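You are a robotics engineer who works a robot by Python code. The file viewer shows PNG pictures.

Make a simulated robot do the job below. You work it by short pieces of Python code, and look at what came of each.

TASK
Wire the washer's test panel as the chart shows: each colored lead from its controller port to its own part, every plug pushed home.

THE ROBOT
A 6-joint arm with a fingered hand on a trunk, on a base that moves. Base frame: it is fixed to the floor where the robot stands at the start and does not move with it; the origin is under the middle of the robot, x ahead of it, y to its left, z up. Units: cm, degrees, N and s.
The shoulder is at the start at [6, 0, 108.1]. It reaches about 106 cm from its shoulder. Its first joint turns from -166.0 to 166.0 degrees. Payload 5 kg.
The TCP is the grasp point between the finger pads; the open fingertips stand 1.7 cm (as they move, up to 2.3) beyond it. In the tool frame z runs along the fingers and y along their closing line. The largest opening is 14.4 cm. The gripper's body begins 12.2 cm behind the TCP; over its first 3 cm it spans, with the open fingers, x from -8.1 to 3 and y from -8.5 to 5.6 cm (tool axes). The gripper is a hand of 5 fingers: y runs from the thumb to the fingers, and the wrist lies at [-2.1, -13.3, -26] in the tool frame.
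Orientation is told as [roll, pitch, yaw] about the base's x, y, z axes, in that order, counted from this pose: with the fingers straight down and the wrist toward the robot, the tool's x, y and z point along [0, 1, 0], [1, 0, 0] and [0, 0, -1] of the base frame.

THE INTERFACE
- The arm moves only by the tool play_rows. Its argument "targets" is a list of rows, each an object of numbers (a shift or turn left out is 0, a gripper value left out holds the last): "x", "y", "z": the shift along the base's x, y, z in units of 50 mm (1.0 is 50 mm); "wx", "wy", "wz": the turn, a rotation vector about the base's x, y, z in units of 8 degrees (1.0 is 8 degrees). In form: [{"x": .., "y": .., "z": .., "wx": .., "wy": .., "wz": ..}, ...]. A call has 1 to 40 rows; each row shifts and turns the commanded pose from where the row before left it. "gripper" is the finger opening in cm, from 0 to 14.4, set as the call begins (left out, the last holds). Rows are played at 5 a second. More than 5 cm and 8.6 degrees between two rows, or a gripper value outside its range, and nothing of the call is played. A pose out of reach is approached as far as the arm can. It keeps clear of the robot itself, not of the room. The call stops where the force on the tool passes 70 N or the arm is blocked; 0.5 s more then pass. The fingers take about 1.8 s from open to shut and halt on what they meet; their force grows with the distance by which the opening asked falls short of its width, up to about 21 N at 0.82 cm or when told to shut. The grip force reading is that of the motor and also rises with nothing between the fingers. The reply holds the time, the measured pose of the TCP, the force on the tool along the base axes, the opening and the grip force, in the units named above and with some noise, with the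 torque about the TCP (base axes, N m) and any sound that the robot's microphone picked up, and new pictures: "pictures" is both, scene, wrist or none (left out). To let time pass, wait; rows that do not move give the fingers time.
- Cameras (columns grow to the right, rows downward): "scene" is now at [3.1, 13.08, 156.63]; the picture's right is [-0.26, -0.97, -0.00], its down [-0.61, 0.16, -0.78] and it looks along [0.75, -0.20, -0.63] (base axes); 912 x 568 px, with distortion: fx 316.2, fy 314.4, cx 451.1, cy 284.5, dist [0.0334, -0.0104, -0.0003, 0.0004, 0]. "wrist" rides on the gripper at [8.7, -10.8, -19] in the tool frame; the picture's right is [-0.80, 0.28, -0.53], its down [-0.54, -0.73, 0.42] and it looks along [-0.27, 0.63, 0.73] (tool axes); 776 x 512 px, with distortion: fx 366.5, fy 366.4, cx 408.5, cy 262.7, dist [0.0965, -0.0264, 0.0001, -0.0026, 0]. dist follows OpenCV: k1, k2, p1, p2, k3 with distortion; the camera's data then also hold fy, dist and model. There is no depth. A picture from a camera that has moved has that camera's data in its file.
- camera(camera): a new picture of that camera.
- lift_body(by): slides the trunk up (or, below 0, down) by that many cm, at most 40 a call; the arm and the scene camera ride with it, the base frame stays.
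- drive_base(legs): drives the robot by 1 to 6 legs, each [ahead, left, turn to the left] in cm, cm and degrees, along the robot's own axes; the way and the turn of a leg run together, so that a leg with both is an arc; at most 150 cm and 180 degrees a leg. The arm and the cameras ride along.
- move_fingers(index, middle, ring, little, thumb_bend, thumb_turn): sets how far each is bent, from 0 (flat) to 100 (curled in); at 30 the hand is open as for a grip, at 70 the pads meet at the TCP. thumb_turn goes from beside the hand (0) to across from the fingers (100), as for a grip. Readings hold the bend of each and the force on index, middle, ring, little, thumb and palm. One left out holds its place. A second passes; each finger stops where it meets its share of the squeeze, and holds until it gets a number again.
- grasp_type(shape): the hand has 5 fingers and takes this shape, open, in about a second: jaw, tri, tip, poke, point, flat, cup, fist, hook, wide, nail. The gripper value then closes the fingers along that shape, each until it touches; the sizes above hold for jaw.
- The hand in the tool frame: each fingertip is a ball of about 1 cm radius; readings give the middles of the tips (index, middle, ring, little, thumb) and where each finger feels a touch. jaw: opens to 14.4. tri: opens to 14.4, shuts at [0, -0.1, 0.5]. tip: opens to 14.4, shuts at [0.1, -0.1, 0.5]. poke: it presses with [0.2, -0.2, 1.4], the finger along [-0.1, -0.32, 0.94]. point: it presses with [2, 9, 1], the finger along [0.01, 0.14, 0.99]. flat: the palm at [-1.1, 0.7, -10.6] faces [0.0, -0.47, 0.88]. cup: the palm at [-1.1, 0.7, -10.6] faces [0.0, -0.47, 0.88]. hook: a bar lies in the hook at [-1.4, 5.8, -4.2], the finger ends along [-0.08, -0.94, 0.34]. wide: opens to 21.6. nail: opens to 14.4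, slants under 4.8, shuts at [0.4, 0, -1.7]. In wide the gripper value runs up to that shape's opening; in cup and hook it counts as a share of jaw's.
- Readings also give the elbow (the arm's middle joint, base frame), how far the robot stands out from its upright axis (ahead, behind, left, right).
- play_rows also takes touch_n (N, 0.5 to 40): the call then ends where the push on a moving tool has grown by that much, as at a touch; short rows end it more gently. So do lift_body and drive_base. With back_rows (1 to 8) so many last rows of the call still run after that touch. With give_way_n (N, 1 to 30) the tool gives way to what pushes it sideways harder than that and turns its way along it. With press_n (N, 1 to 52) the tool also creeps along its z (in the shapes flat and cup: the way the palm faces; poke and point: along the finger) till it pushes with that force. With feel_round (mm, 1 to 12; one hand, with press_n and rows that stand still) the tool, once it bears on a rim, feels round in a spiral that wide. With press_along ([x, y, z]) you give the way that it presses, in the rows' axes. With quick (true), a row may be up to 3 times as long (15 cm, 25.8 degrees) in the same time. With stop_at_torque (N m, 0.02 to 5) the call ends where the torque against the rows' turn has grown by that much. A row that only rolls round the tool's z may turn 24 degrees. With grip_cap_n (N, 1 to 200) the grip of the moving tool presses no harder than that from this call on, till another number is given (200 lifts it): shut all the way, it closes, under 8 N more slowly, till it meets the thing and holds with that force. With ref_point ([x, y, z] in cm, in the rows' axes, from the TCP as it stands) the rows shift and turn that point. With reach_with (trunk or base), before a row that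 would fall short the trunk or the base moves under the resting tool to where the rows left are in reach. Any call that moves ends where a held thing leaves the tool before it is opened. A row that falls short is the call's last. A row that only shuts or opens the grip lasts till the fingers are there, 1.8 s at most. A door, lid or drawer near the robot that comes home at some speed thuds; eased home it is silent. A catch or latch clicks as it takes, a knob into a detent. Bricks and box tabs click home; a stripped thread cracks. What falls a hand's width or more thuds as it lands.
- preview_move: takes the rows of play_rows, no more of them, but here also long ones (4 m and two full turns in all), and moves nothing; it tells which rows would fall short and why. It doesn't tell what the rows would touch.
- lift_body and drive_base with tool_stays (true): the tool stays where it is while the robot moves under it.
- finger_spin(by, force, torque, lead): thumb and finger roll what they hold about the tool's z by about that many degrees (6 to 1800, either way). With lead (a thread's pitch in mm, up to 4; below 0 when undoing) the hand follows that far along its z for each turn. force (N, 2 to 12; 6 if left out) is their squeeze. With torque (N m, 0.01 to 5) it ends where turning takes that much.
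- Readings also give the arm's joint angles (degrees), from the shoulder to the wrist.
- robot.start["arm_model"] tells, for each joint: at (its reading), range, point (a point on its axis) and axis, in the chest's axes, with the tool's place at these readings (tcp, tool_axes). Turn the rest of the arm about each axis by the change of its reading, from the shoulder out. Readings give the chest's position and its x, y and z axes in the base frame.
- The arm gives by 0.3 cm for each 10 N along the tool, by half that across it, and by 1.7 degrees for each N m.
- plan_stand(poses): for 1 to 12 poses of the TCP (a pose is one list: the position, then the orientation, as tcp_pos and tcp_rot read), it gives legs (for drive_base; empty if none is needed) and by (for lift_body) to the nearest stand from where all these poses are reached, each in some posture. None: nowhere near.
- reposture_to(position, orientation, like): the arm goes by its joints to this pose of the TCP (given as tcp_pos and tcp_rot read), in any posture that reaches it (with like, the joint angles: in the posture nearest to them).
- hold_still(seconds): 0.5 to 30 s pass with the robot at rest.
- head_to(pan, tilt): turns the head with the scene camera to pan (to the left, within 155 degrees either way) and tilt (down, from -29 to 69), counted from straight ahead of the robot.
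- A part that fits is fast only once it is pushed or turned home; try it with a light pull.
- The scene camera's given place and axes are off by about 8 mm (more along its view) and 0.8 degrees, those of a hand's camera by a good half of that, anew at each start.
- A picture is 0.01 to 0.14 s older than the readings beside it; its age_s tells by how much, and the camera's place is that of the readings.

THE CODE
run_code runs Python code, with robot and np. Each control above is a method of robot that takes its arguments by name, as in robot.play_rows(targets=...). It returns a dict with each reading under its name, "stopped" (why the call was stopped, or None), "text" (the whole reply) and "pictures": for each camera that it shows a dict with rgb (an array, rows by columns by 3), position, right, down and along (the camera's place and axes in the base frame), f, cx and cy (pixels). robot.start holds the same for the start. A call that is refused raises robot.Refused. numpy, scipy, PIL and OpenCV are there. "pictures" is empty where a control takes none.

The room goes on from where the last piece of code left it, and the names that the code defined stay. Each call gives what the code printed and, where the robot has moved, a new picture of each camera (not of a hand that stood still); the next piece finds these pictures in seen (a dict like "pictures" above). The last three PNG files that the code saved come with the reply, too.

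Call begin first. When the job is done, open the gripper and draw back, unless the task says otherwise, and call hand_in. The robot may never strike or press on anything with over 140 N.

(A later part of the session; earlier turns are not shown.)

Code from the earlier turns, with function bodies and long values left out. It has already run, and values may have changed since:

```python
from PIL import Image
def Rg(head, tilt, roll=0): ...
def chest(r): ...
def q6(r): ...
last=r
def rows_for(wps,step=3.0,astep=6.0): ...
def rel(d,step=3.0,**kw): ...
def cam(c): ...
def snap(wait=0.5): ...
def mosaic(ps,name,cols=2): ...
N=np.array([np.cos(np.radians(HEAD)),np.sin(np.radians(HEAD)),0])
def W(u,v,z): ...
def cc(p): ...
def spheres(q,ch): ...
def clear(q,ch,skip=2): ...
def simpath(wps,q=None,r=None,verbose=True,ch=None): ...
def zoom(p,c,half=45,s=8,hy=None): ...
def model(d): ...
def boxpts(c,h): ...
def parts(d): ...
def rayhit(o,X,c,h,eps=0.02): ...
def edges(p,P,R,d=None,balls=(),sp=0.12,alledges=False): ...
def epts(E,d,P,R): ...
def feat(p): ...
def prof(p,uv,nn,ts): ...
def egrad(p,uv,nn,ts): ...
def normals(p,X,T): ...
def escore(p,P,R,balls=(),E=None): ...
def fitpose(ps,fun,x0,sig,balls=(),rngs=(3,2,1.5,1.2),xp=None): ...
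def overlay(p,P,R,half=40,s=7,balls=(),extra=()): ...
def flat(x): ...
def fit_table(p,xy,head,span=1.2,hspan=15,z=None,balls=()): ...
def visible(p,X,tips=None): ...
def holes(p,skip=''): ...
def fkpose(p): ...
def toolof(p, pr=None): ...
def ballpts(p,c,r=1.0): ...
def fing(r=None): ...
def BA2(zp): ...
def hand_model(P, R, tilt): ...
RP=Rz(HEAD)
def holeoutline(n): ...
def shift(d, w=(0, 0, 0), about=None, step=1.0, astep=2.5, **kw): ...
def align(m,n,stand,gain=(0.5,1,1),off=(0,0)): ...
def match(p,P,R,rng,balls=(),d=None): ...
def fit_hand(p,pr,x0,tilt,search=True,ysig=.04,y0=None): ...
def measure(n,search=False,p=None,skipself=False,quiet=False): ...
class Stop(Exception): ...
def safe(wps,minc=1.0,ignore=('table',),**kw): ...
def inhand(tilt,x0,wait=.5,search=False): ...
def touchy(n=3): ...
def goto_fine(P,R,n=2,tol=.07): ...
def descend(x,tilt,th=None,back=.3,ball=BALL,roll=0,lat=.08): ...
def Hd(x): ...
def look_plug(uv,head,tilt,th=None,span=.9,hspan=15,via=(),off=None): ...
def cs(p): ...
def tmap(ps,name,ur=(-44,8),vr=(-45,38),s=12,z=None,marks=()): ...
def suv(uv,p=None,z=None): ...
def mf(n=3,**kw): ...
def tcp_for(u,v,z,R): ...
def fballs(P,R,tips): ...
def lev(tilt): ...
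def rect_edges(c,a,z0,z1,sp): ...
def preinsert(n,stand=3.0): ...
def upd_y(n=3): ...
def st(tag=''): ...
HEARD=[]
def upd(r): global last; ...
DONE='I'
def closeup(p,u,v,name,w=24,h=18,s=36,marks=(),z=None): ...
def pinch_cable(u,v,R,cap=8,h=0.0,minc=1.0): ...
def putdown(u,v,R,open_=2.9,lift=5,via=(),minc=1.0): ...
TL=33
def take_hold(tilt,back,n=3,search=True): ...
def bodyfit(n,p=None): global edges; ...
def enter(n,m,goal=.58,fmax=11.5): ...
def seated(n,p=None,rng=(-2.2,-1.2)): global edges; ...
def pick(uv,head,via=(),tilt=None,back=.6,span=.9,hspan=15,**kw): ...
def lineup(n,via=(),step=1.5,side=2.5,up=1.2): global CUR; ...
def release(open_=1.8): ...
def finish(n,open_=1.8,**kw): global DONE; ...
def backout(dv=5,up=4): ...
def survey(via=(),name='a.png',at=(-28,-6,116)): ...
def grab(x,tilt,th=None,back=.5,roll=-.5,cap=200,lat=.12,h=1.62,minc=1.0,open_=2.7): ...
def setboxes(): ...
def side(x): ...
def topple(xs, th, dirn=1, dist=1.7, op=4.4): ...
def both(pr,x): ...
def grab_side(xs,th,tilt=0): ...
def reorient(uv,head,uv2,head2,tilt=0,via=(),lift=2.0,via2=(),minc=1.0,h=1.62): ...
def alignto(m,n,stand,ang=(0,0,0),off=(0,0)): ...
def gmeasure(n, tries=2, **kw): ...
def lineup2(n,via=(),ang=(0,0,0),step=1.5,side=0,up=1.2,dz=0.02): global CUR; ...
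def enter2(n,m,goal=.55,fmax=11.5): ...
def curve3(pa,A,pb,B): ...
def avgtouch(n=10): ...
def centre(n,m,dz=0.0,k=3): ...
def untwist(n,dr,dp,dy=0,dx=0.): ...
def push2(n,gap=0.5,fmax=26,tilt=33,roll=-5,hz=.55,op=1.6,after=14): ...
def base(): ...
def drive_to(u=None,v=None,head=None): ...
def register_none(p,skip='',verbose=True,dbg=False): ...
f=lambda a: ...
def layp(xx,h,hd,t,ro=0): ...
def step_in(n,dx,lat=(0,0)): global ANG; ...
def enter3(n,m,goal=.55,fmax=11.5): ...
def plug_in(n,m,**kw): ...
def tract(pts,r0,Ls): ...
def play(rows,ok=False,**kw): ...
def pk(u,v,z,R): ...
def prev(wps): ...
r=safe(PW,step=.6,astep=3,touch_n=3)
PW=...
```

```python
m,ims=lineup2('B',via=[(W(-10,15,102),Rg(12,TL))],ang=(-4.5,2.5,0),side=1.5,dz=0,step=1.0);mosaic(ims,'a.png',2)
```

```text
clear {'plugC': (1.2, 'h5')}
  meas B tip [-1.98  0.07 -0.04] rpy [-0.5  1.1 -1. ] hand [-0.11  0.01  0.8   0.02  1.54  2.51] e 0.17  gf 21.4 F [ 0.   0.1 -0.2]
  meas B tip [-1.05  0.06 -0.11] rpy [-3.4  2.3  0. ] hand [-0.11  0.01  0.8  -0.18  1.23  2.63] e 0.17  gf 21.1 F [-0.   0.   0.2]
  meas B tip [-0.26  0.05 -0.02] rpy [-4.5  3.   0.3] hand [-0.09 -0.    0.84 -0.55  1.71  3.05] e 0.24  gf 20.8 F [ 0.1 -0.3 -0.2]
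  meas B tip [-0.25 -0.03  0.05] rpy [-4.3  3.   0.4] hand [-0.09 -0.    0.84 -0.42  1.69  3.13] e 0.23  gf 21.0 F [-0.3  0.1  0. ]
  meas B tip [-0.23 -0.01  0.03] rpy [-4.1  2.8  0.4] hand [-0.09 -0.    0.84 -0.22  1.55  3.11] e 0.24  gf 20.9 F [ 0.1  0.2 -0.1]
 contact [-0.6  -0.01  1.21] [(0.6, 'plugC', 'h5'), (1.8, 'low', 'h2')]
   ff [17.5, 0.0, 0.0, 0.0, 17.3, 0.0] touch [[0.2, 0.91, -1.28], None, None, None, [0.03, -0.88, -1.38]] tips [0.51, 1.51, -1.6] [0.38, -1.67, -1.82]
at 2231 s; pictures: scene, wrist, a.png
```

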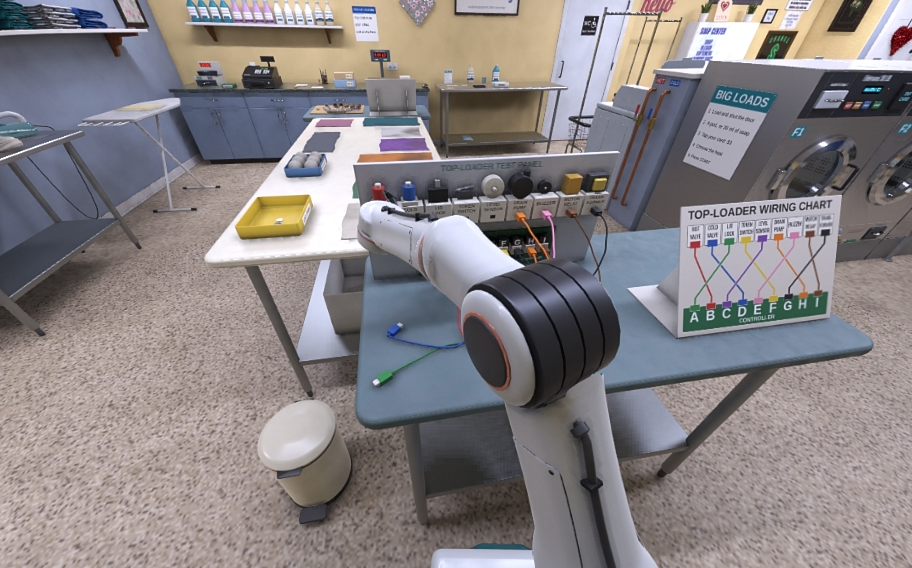

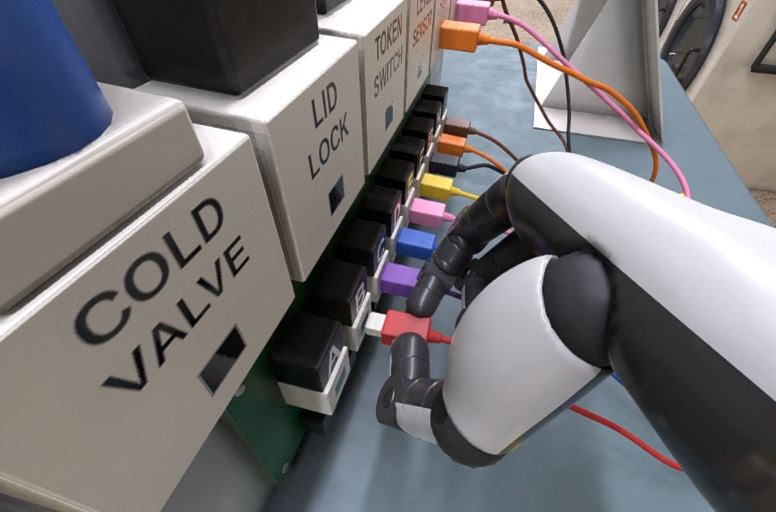

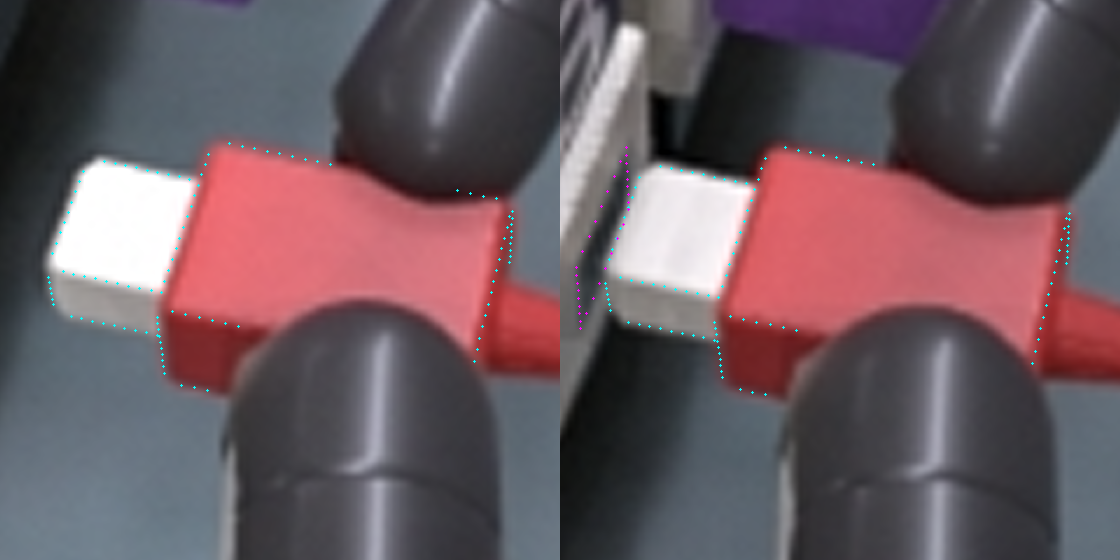

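```python
plug_in('B',m)
```

```text
in [-0.07 -0.18  0.13] [-3.  2. -4.] F [-2.7  0.2  1.2] hand [-0.05 -0.    0.87] 21.2 18.0
  in [-0.02 -0.24  0.13] [-4.  2. -4.] F [-6.2  0.6  1.9] hand [-0.06 -0.    0.87] 22.2 18.4
  in [-0.02 -0.25  0.1 ] [-4.  2. -4.] F [-10.9   1.5   2. ] hand [-0.09 -0.    0.85] 24.8 19.4
False [-0.02 -0.25  0.1 ]
   ff [24.8, 0.0, 0.0, 0.0, 19.4, 0.0] touch [[0.17, 1.28, -1.17], None, None, None, [0.19, -0.92, -1.4]] tips [0.34, 1.61, -1.76] [0.42, -1.68, -1.73]
at 2236 s; pictures: scene, wrist, a.png
```

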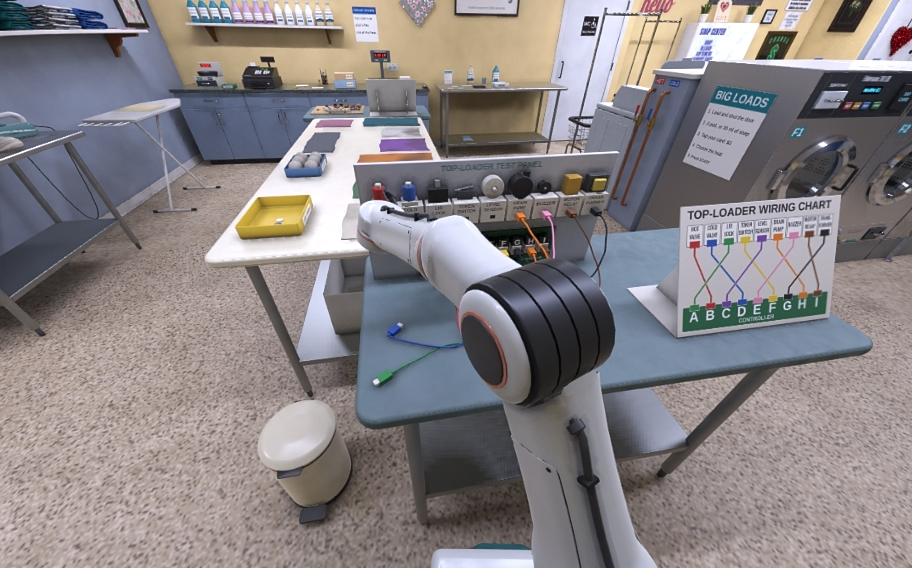

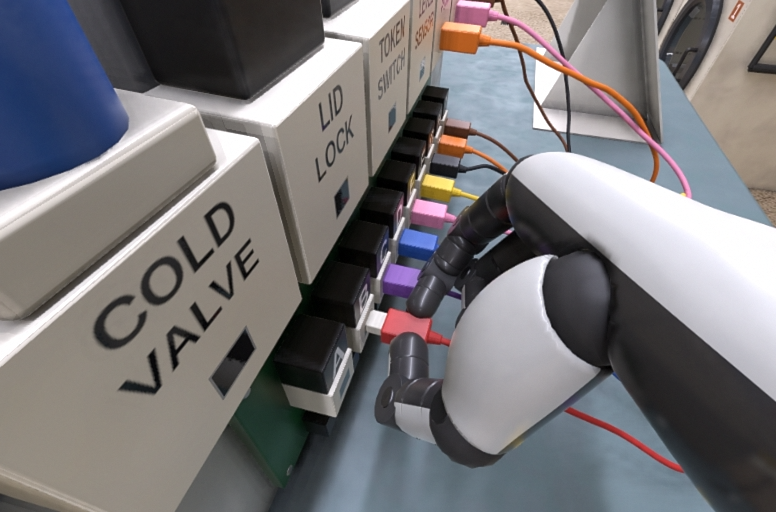

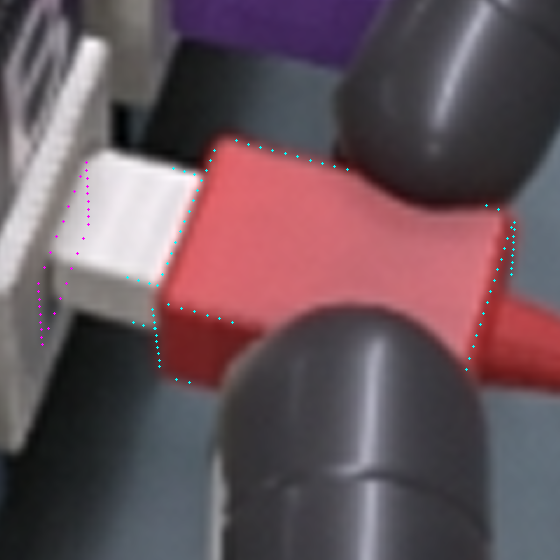

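```python
rel(-N*1.0,step=.2);upd_y(4);m=gmeasure('B');fing();print(clear(q6(last),chest(last))[:4])
alignto(m,'B',.55,(-5,6,0));upd_y(3);m=gmeasure('B');m=centre('B',m,0);print(clear(q6(last),chest(last))[:4]);mosaic([m['im']],'a.png',1)
```

```text
meas B tip [-0.62 -0.15  0.05] rpy [-3.1  1.7 -3.2] hand [-0.09  0.03  0.88  0.72  0.75 -0.58] e 0.17  gf 20.7 F [-0.2 -0.5  0.1]
   ff [17.7, 0.0, 0.0, 0.0, 17.9, 0.1] touch [[0.21, 0.81, -1.29], None, None, None, [0.12, -0.92, -1.46]] tips [0.43, 1.6, -1.69] [0.42, -1.68, -1.73]
[(0.7, 'plugC', 'h5'), (2.2, 'low', 'h2'), (2.7, 'parts', 'h16'), (3.0, 'plugD', 'h6')]
  meas B tip [-0.68  0.    0.04] rpy [-5.5  5.6  0.5] hand [-0.08 -0.01  0.85  0.34  0.53  0.07] e 0.18  gf 21.7 F [ 0.1 -0.1 -0. ]
[(1.1, 'plugC', 'h5'), (2.1, 'parts', 'h16'), (2.6, 'low', 'h2'), (3.2, 'plugD', 'h5')]
at 2243 s; pictures: scene, wrist, a.png
```

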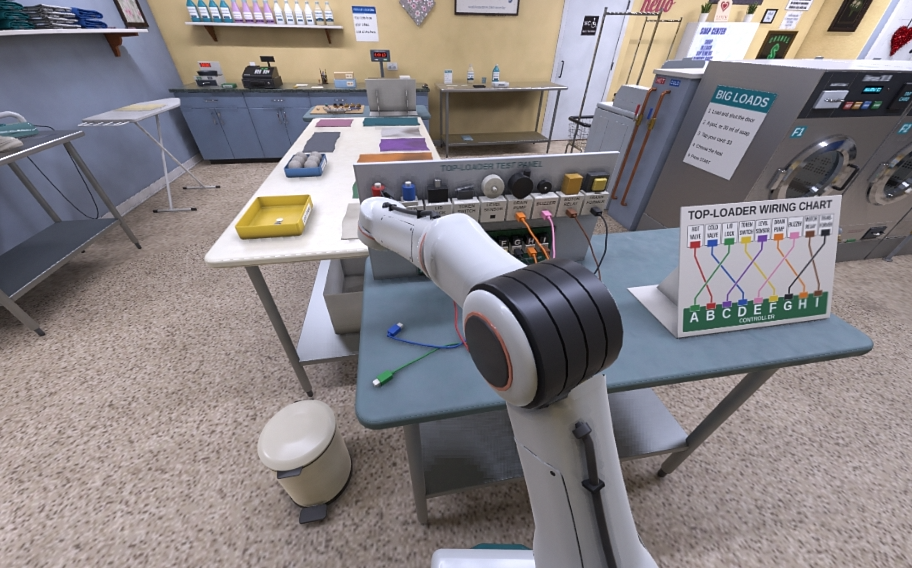

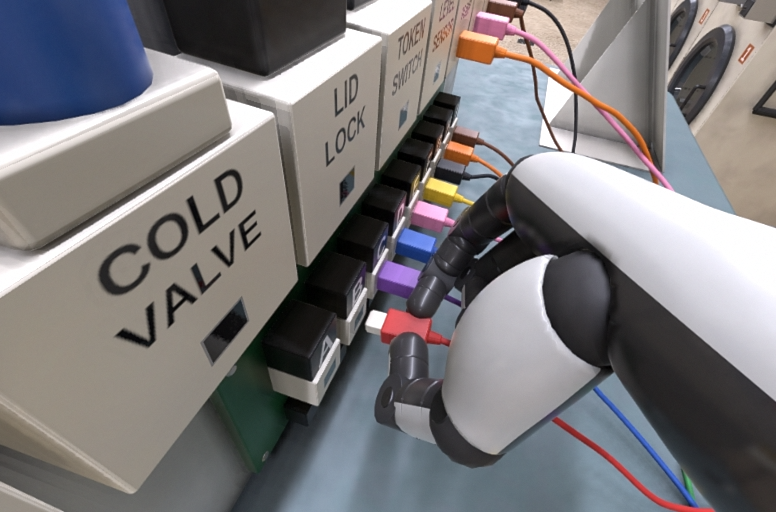

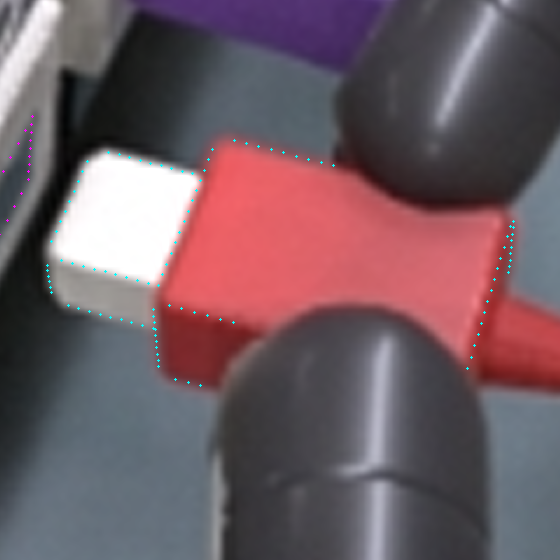

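```python
plug_in('B',m)
```

```text
in [-0.11  0.14 -0.14] [-6.  8.  3.] F [-0.1  0.6 -0. ] hand [-0.14 -0.01  0.76] 18.3 18.3
  in [-0.02  0.14 -0.1 ] [-6.  8.  5.] F [-2.9 -1.   0.4] hand [-0.18 -0.01  0.75] 18.9 18.1
  in [-0.03  0.21 -0.03] [-6.  9.  6.] F [-5.6 -1.   0.6] hand [-0.24 -0.01  0.8 ] 18.0 17.5
  in [-0.02  0.21 -0.04] [-6.  8.  5.] F [-7.5 -1.2  1. ] hand [-0.24 -0.01  0.8 ] 17.5 17.2
  in [-0.01  0.21 -0.07] [-6. 10.  6.] F [-10.5  -1.1   2. ] hand [-0.3  -0.01  0.8 ] 18.2 18.3
False [-0.01  0.21 -0.07]
   ff [18.2, 0.0, 0.0, 0.0, 18.3, 0.0] touch [[0.28, 0.83, -1.48], None, None, None, [0.17, -0.97, -1.63]] tips [0.43, 1.6, -1.69] [0.13, -1.71, -1.9]
at 2252 s; pictures: scene, wrist, a.png
```

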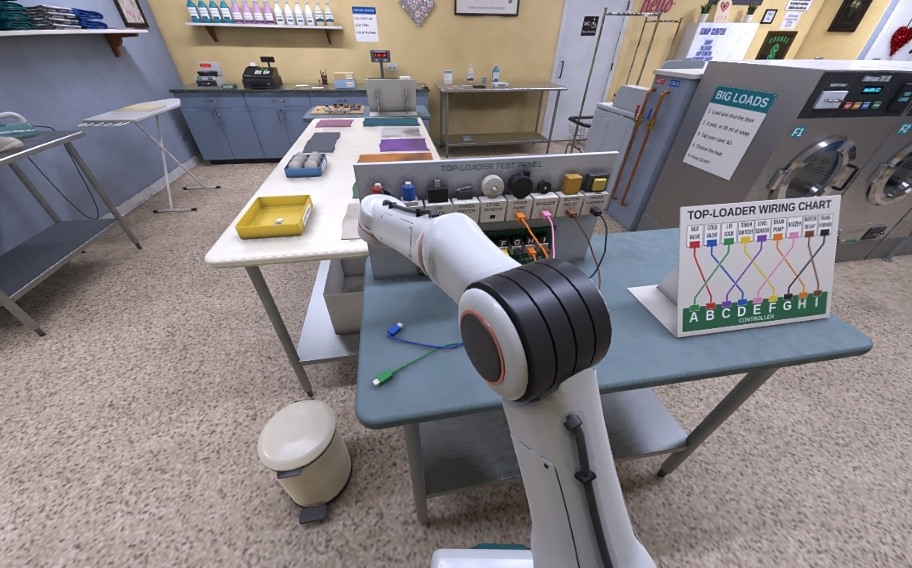

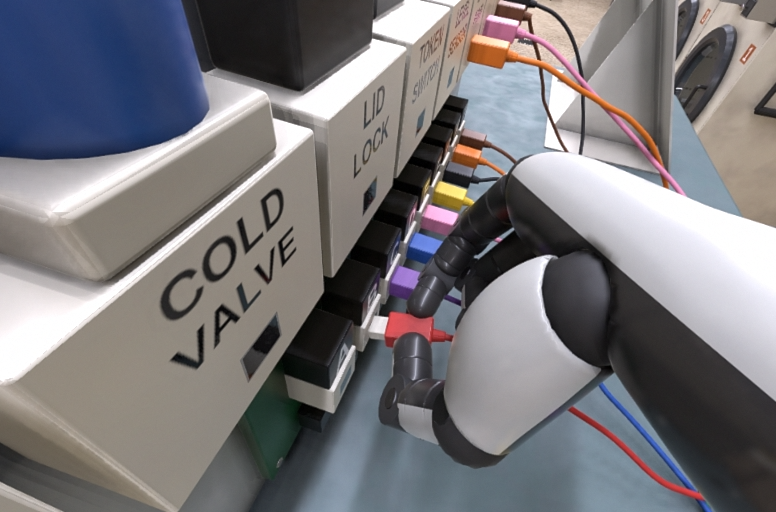

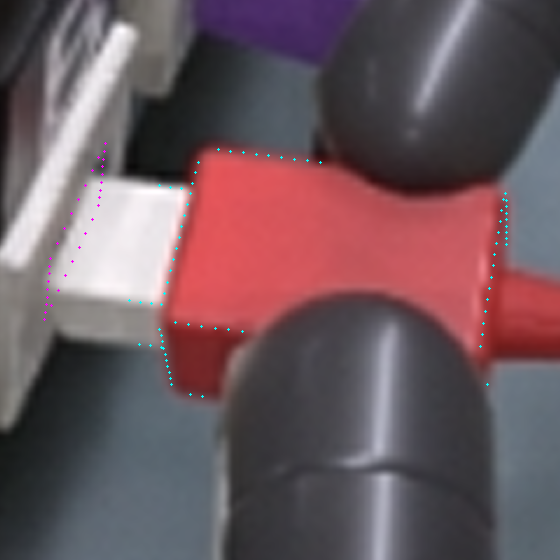

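```python
def approach(n,m,ang,dz=0.0):
    for it in range(4):
        da=np.array(ang)-m['ang']
        if np.abs(da).max()>2.2 or m['err'][0]<-.5:
            alignto(m,n,.35,m['ang']+np.clip(da,-5,5),off=(0,dz));upd_y(3);m=gmeasure(n);continue
        d=np.array([-.18,0,dz])-m['err']
        if np.abs(d[1:]).max()<.06 and abs(d[0])<.09: break
        shift(RP@(d*np.array([.9,.7,.7])));m=gmeasure(n)
    return m
rel(-N*1.0,step=.2);upd_y(4);m=gmeasure('B');fing();print(m['ang'])
m=approach('B',m,(-4.5,5,0));m=approach('B',m,(-4.5,5,0));fing();mosaic([m['im']],'a.png',1)
```

```text
meas B tip [-0.44  0.01  0.01] rpy [-7.   6.6  0.3] hand [-0.11  0.    0.8  -1.09  1.38 -0.06] e 0.17  gf 21.2 F [-0.3 -0.   0.1]
   ff [17.1, 0.0, 0.0, 0.0, 16.8, 0.1] touch [[0.38, 0.91, -1.64], None, None, None, [0.26, -0.93, -1.63]] tips [0.43, 1.6, -1.69] [0.38, -1.8, -1.88]
[-7.01  6.62  0.28]
  meas B tip [-0.38  0.09 -0.05] rpy [-3.3  6.1  0.3] hand [-0.11 -0.    0.82  0.18  2.25  0.2 ] e 0.17  gf 21.0 F [-0.2  0.   0.1]
  meas B tip [-0.2   0.03 -0.01] rpy [-3.8  6.1  1.5] hand [-0.13 -0.    0.81 -0.18  2.12  1.5 ] e 0.19  gf 20.9 F [-1.4  0.6  0.8]
   ff [19.8, 0.0, 0.0, 0.1, 17.5, 0.0] touch [[0.36, 1.04, -1.45], None, None, None, [0.35, -0.91, -1.59]] tips [0.43, 1.6, -1.69] [0.38, -1.8, -1.88]
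at 2260 s; pictures: scene, wrist, a.png
```

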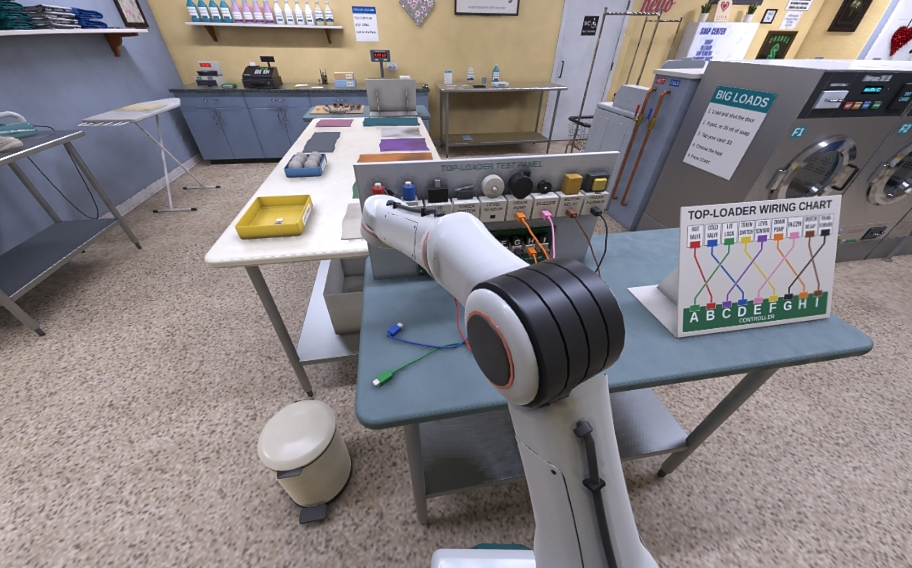

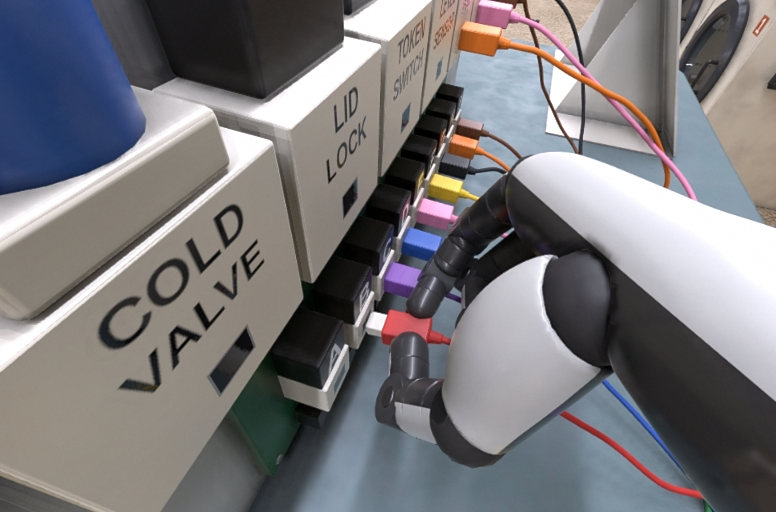

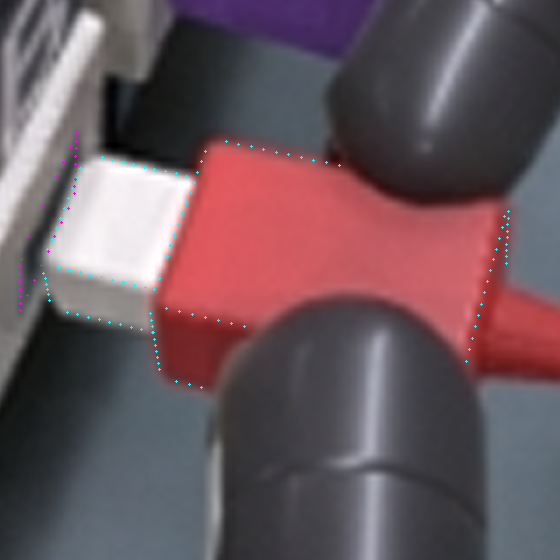

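```python
shift([0,0,0],w=-1.7*N,about=m['tip']);m=gmeasure('B');d=m['err'];F=np.zeros(3)
for i in range(6):
    lat=np.clip(-d[1:]*.6,-.08,.08)*(np.abs(d[1:])>.04)
    d,F,im=step_in('B',.11 if np.abs(d[1:]).max()<.12 or d[0]>.06 else 0,lat)
    if F[0]<-7 or d[0]>.2: break
fing();mosaic([im],'a.png',1)
```

```text
meas B tip [-0.19  0.03 -0.08] rpy [-4.7  6.2  1.8] hand [-0.13 -0.    0.81  0.27  2.16  1.62] e 0.21  gf 20.6 F [0.1 0.3 0.2]
  in [-0.06  0.   -0.03] [-5.  7.  1.] F [-0.3  0.3  0.7] hand [-0.14 -0.    0.8 ] 18.3 17.4
  in [ 0.02 -0.   -0.02] [-5.  7.  1.] F [-0.5  0.7  0.5] hand [-0.13 -0.    0.79] 19.0 17.6
  in [ 0.09 -0.04 -0.07] [-5.  7.  1.] F [-2.2  0.5  0.7] hand [-0.15 -0.    0.76] 19.5 17.7
  in [ 0.09 -0.01 -0.05] [-5.  8.  2.] F [-2.3  0.  -0.6] hand [-0.18 -0.    0.75] 17.8 17.5
  in [ 0.1  -0.01 -0.06] [-5.  8.  2.] F [-3.4  0.4  0.2] hand [-0.19 -0.    0.75] 18.3 17.9
  in [ 0.1  -0.   -0.05] [-5.  8.  2.] F [-6.  -0.8  0.4] hand [-0.22 -0.    0.76] 18.7 17.7
   ff [18.7, 0.0, 0.1, 0.1, 17.7, 0.0] touch [[0.29, 1.0, -1.42], None, None, None, [0.17, -0.9, -1.52]] tips [0.43, 1.6, -1.69] [0.29, -1.74, -1.81]
at 2271 s; pictures: scene, wrist, a.png
```

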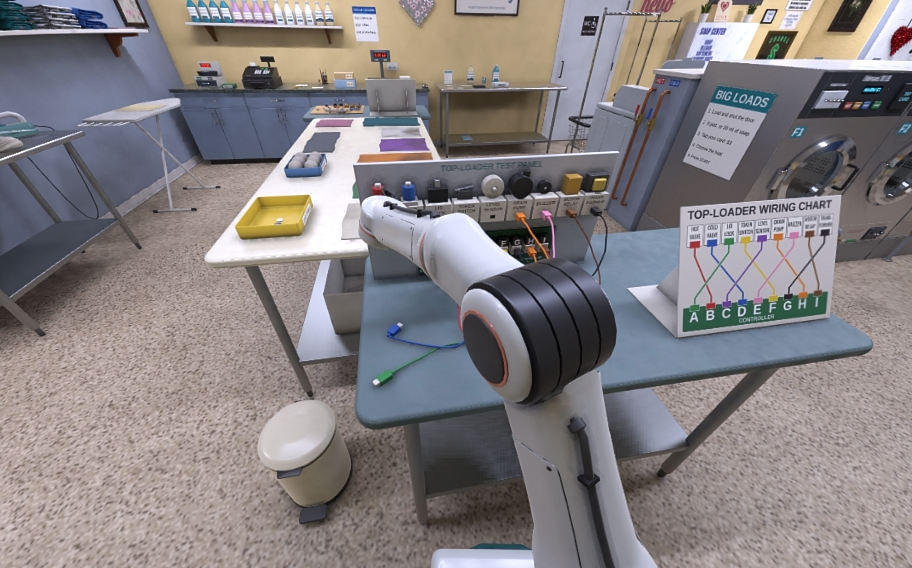

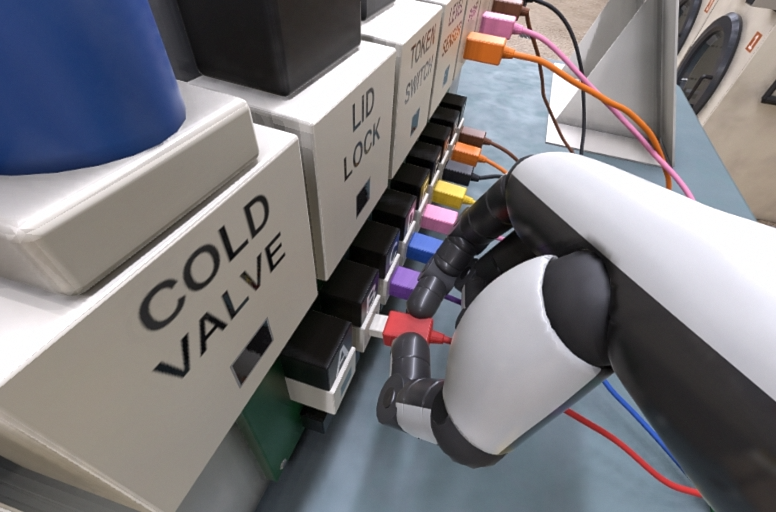

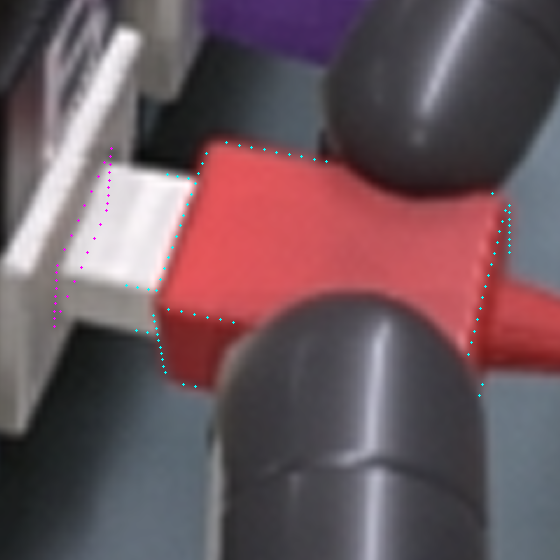

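```python
for i in range(3):
    d,F,im=untwist('B',1.1,-1.3,dx=.04)
for i in range(8):
    if d[0]>.55 or F[0]<-11: break
    d,F,im=step_in('B',.14,(np.clip(F[1]*.012,-.03,.03),np.clip(F[2]*.004,-.03,.03)))
fing();mosaic([im],'a.png',1)
```

```text
in [ 0.11 -0.02 -0.04] [-4.  8.  3.] F [-4.4  0.4 -0.4] hand [-0.25 -0.    0.72] 18.1 18.3
  in [ 0.13  0.01 -0.01] [-3.  8.  3.] F [-6.8 -0.4  1.7] hand [-0.27 -0.    0.72] 20.3 18.2
  in [ 0.26 -0.05 -0.  ] [-2.  6.  2.] F [-6.1 -0.   2.4] hand [-0.25 -0.    0.71] 21.0 18.2
  in [ 0.31 -0.   -0.  ] [-2.  7.  1.] F [-7.6  0.   1.7] hand [-0.25 -0.01  0.7 ] 20.4 18.3
  in [0.46 0.   0.01] [-1.  7.  1.] F [-8.1  0.4  2. ] hand [-0.29 -0.    0.7 ] 20.4 19.0
  in [ 0.5  -0.05 -0.03] [-2.  6.  0.] F [-9.1  1.   1.4] hand [-0.32 -0.    0.65] 20.6 19.3
  in [ 0.5  -0.06 -0.04] [-2.  7.  0.] F [-12.3   0.3   1.4] hand [-0.34 -0.    0.65] 20.4 19.4
   ff [20.4, 0.1, 0.0, 0.0, 19.4, 0.0] touch [[0.13, 1.07, -1.21], None, None, None, [0.04, -0.92, -1.27]] tips [0.45, 1.59, -1.6] [0.33, -1.82, -1.81]
at 2285 s; pictures: scene, wrist, a.png
```

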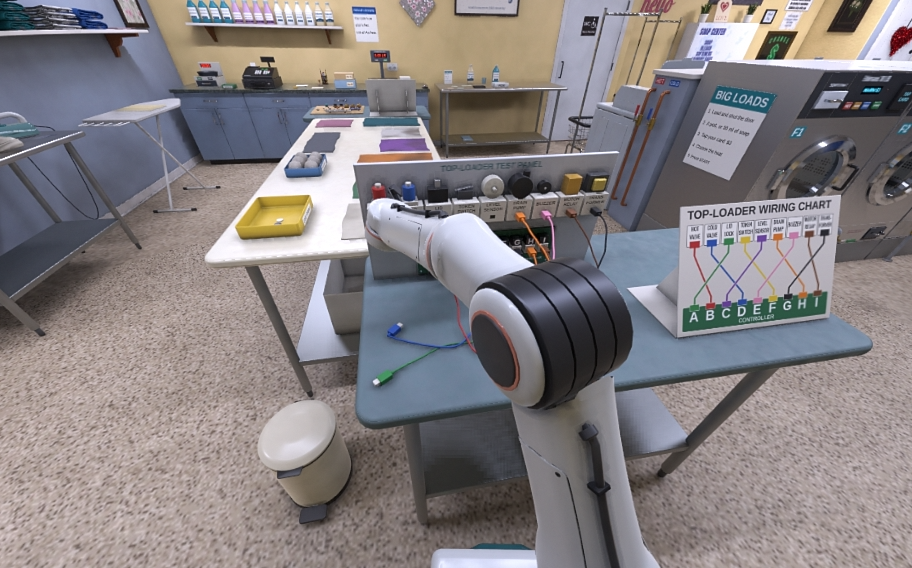

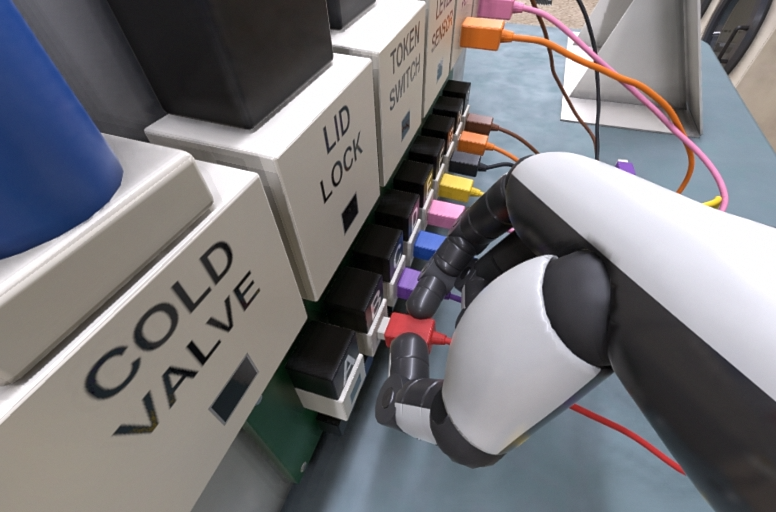

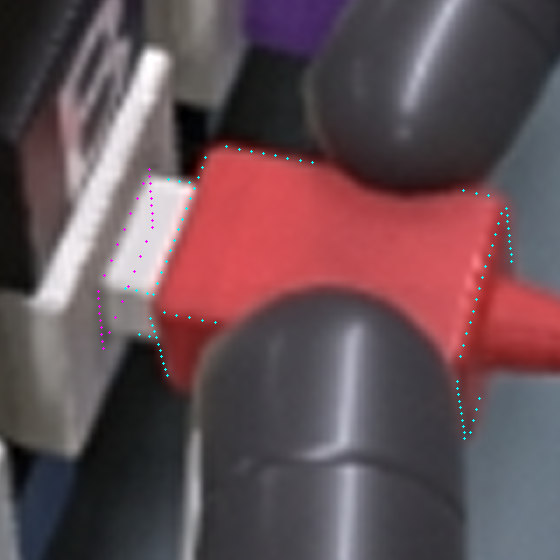

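```python
h0=len(HEARD);ims=finish('B');mosaic(ims,'b.png',3);print(DONE,HEARD[h0:]);setboxes()
if len(HEARD)>h0: backout();p,s=survey(at=(-27,2,116))
```

```text
released F [0.3 1.1 2.8] [4.2, 0.0, 0.1, 0.0, 0.0, 0.1] 1.74
 port B gap 0.55 [-0.05  0.02  0.19  1.99  0.25] e 0.20
  >> 2311.0 ['heard: snap']
  start F [-0.  -0.2  0.4] touch 0.31; 0.33:-7 0.35:-8 0.38:-10 0.45:-11 0.81:-10 0.76:-9 0.84:-11 0.87:-11 1.24:-10 1.24:-10 1.29:-14 1.26:-16 end F [-17.2   0.3  -0.1] [9.9, 0.1, 0.1, 0.0, 11.1, 0.0] [[0.82, 1.44, -1.03], None, None, None, [0.69, -0.64, -0.93]]
 port B gap 0.02 [-0.01  0.03  1.04 -3.69  2.84] e 0.21
I8HG9FE76DCB [(2311.0, ['heard: snap'])]
at 2333 s; pictures: scene, wrist, b.png, a.png
```

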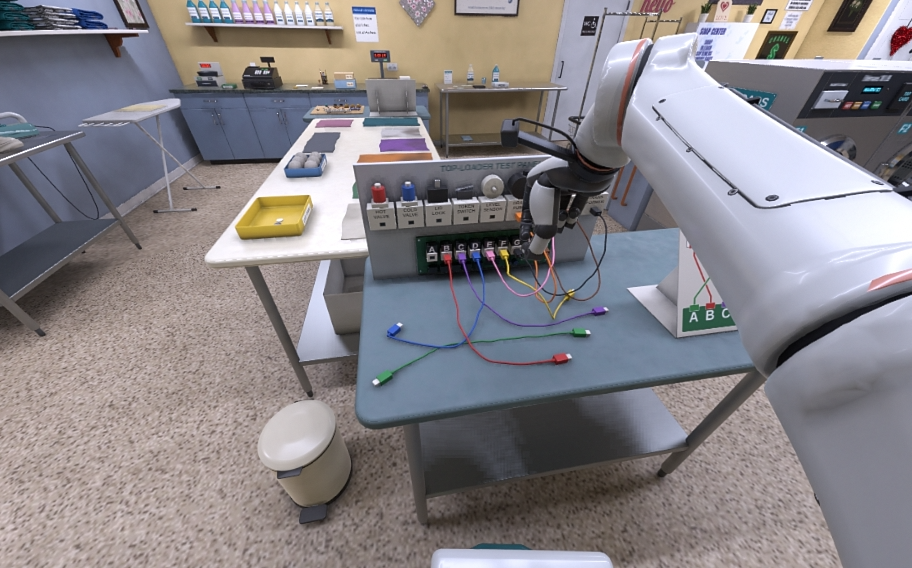

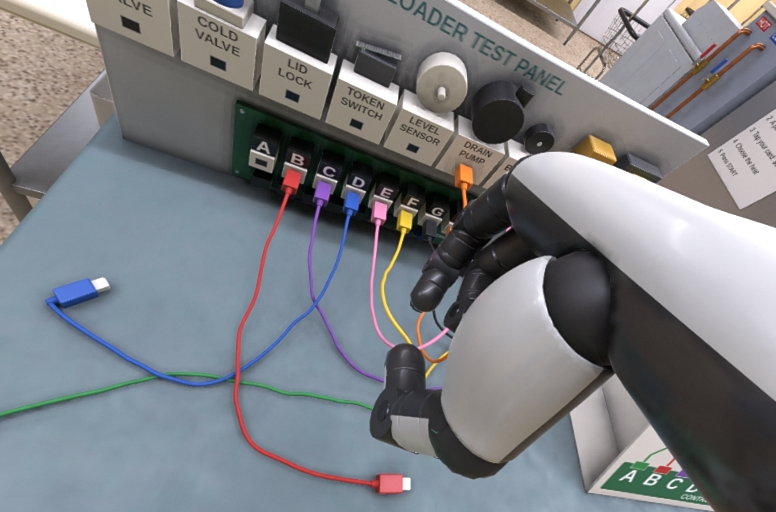

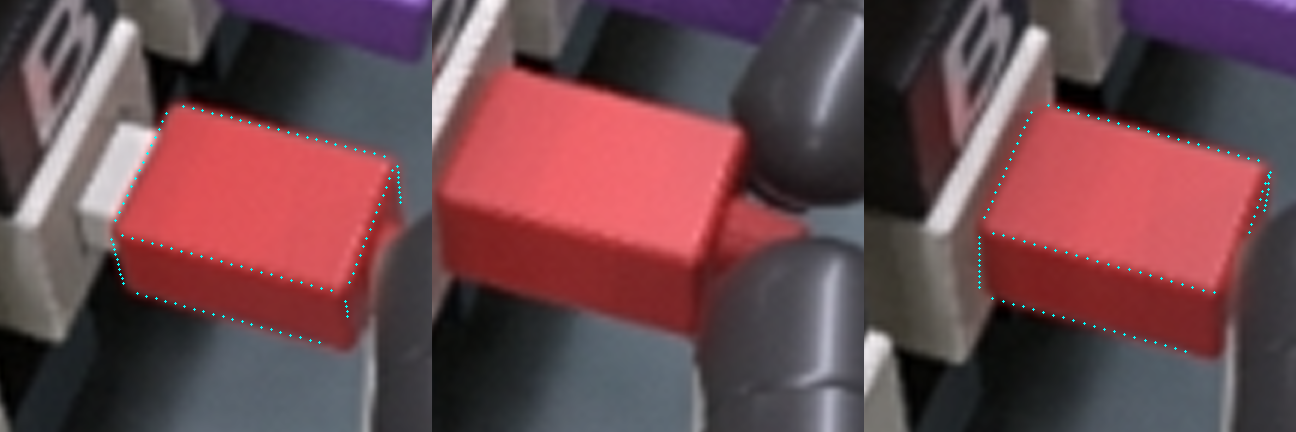

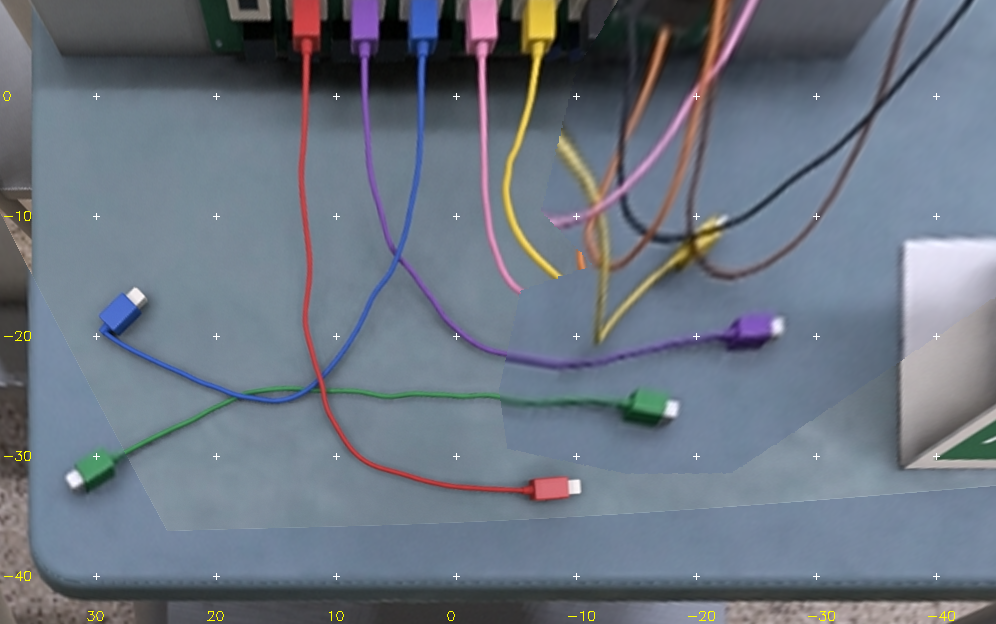

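```python
via=[(W(-27,14,108),Rg(110,22))]
x=pick((-31.2,30.3),129,via=via,back=.7,h=1.74)
T,Ff,tp=avgtouch(4);print(T,Ff,lev(33)@T.mean(0))
```

```text
plug [-31.32  30.03  90.65] head 132.4 e 0.23
 down err [0.02 0.06 0.05] F [-0.2  0.1 -0.1] None
 grip 19.4 1.08 [[0.07, 0.88, -1.03], [-0.1, -0.96, -0.91]] F [-0.41, -0.46, 0.29]
 hold: contact [-0.56  0.11  0.83] plug [-0.02  0.11  0.75  2.43 -0.05 -2.9 ] e 0.19 gf 20.1
[[ 0.01  0.83 -0.98]
 [ 0.04 -1.   -1.  ]] [17.45 17.4 ] [-0.52  0.08  0.84]
at 2353 s; pictures: scene, wrist, a.png
```

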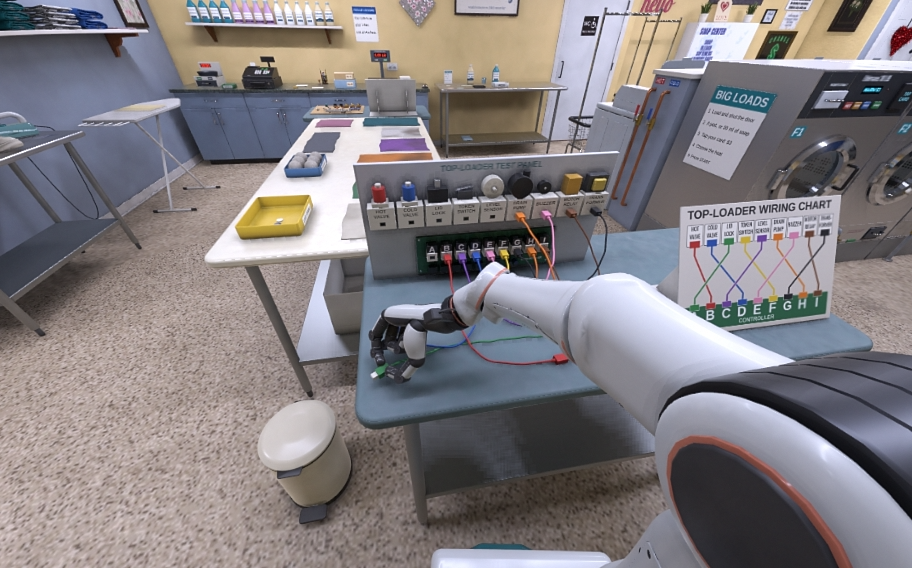

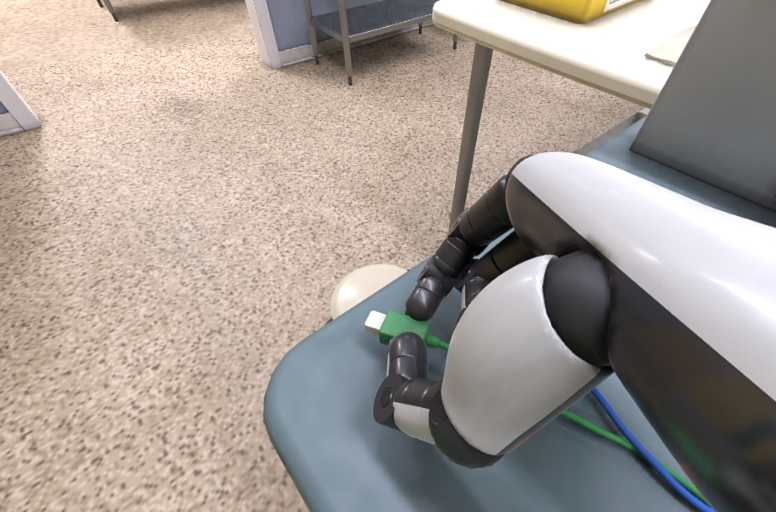

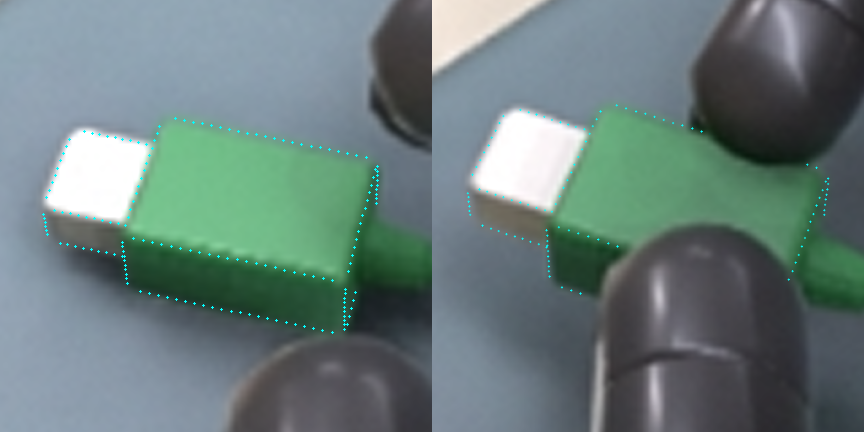

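```python
PW=[(W(-37,33,93),Rg(135,TL)),(W(-38,34,94),Rg(135,TL)),(W(-34,33,104),Rg(105,TL)),(W(-24,28,105),Rg(60,TL)),(W(-13,21,103),Rg(18,TL))]
if prev(PW):
    safe(PW,step=.9,astep=3);s=cam('scene');Image.fromarray(zoom(s,(470,330),120,4,hy=80)).save('b.png')
    m,ims=lineup2('A',ang=(-4.5,3,0),side=1.5,dz=0,step=1.0);mosaic(ims,'a.png',2)
```

```text
preview 16 every row is in reach
 clear {'plugB': (1.1, 'h5')}
  meas A tip [-1.79 -0.11 -0.22] rpy [-2.6  0.4  2.4] hand [ 0.07 -0.01  0.52 -1.57  0.59 -0.7 ] e 0.18  gf 21.3 F [ 0.1  0.1 -0.3]
  meas A tip [-1.04 -0.11  0.04] rpy [-4.1  2.5  0.2] hand [ 0.07 -0.01  0.52 -1.57 -0.   -0.51] e 0.19  gf 21.4 F [-0.  -0.3 -0.1]
  meas A tip [-0.4  -0.09 -0.07] rpy [-3.8  3.7 -0.9] hand [ 0.07 -0.02  0.51 -1.3   1.12 -1.06] e 0.21  gf 21.0 F [-0.1 -0.   0.2]
  meas A tip [-0.39  0.07  0.03] rpy [-4.   3.7 -0.9] hand [ 0.07 -0.02  0.51 -1.37  1.06 -0.98] e 0.23  gf 20.7 F [ 0.3  0.1 -0.2]
  meas A tip [-0.39  0.07  0.03] rpy [-3.9  3.6 -0.9] hand [ 0.07 -0.02  0.51 -1.31  1.   -0.98] e 0.23  gf 20.5 F [ 0.1  0.2 -0.1]
  meas A tip [-0.41 -0.01  0.03] rpy [-4.   3.2 -0.6] hand [ 0.07 -0.02  0.51 -1.4   0.53 -0.81] e 0.21  gf 20.9 F [ 0.1 -0.1 -0.3]
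 contact [-0.49 -0.02  0.78] [(0.9, 'plugB', 'h5'), (2.5, 'parts', 'h16')]
   ff [16.9, 0.0, 0.0, 0.0, 17.0, 0.1] touch [[0.03, 0.88, -0.91], None, None, None, [0.01, -0.9, -0.86]] tips [0.51, 1.6, -1.47] [0.34, -1.61, -1.79]
at 2377 s; pictures: scene, wrist, b.png, a.png
```

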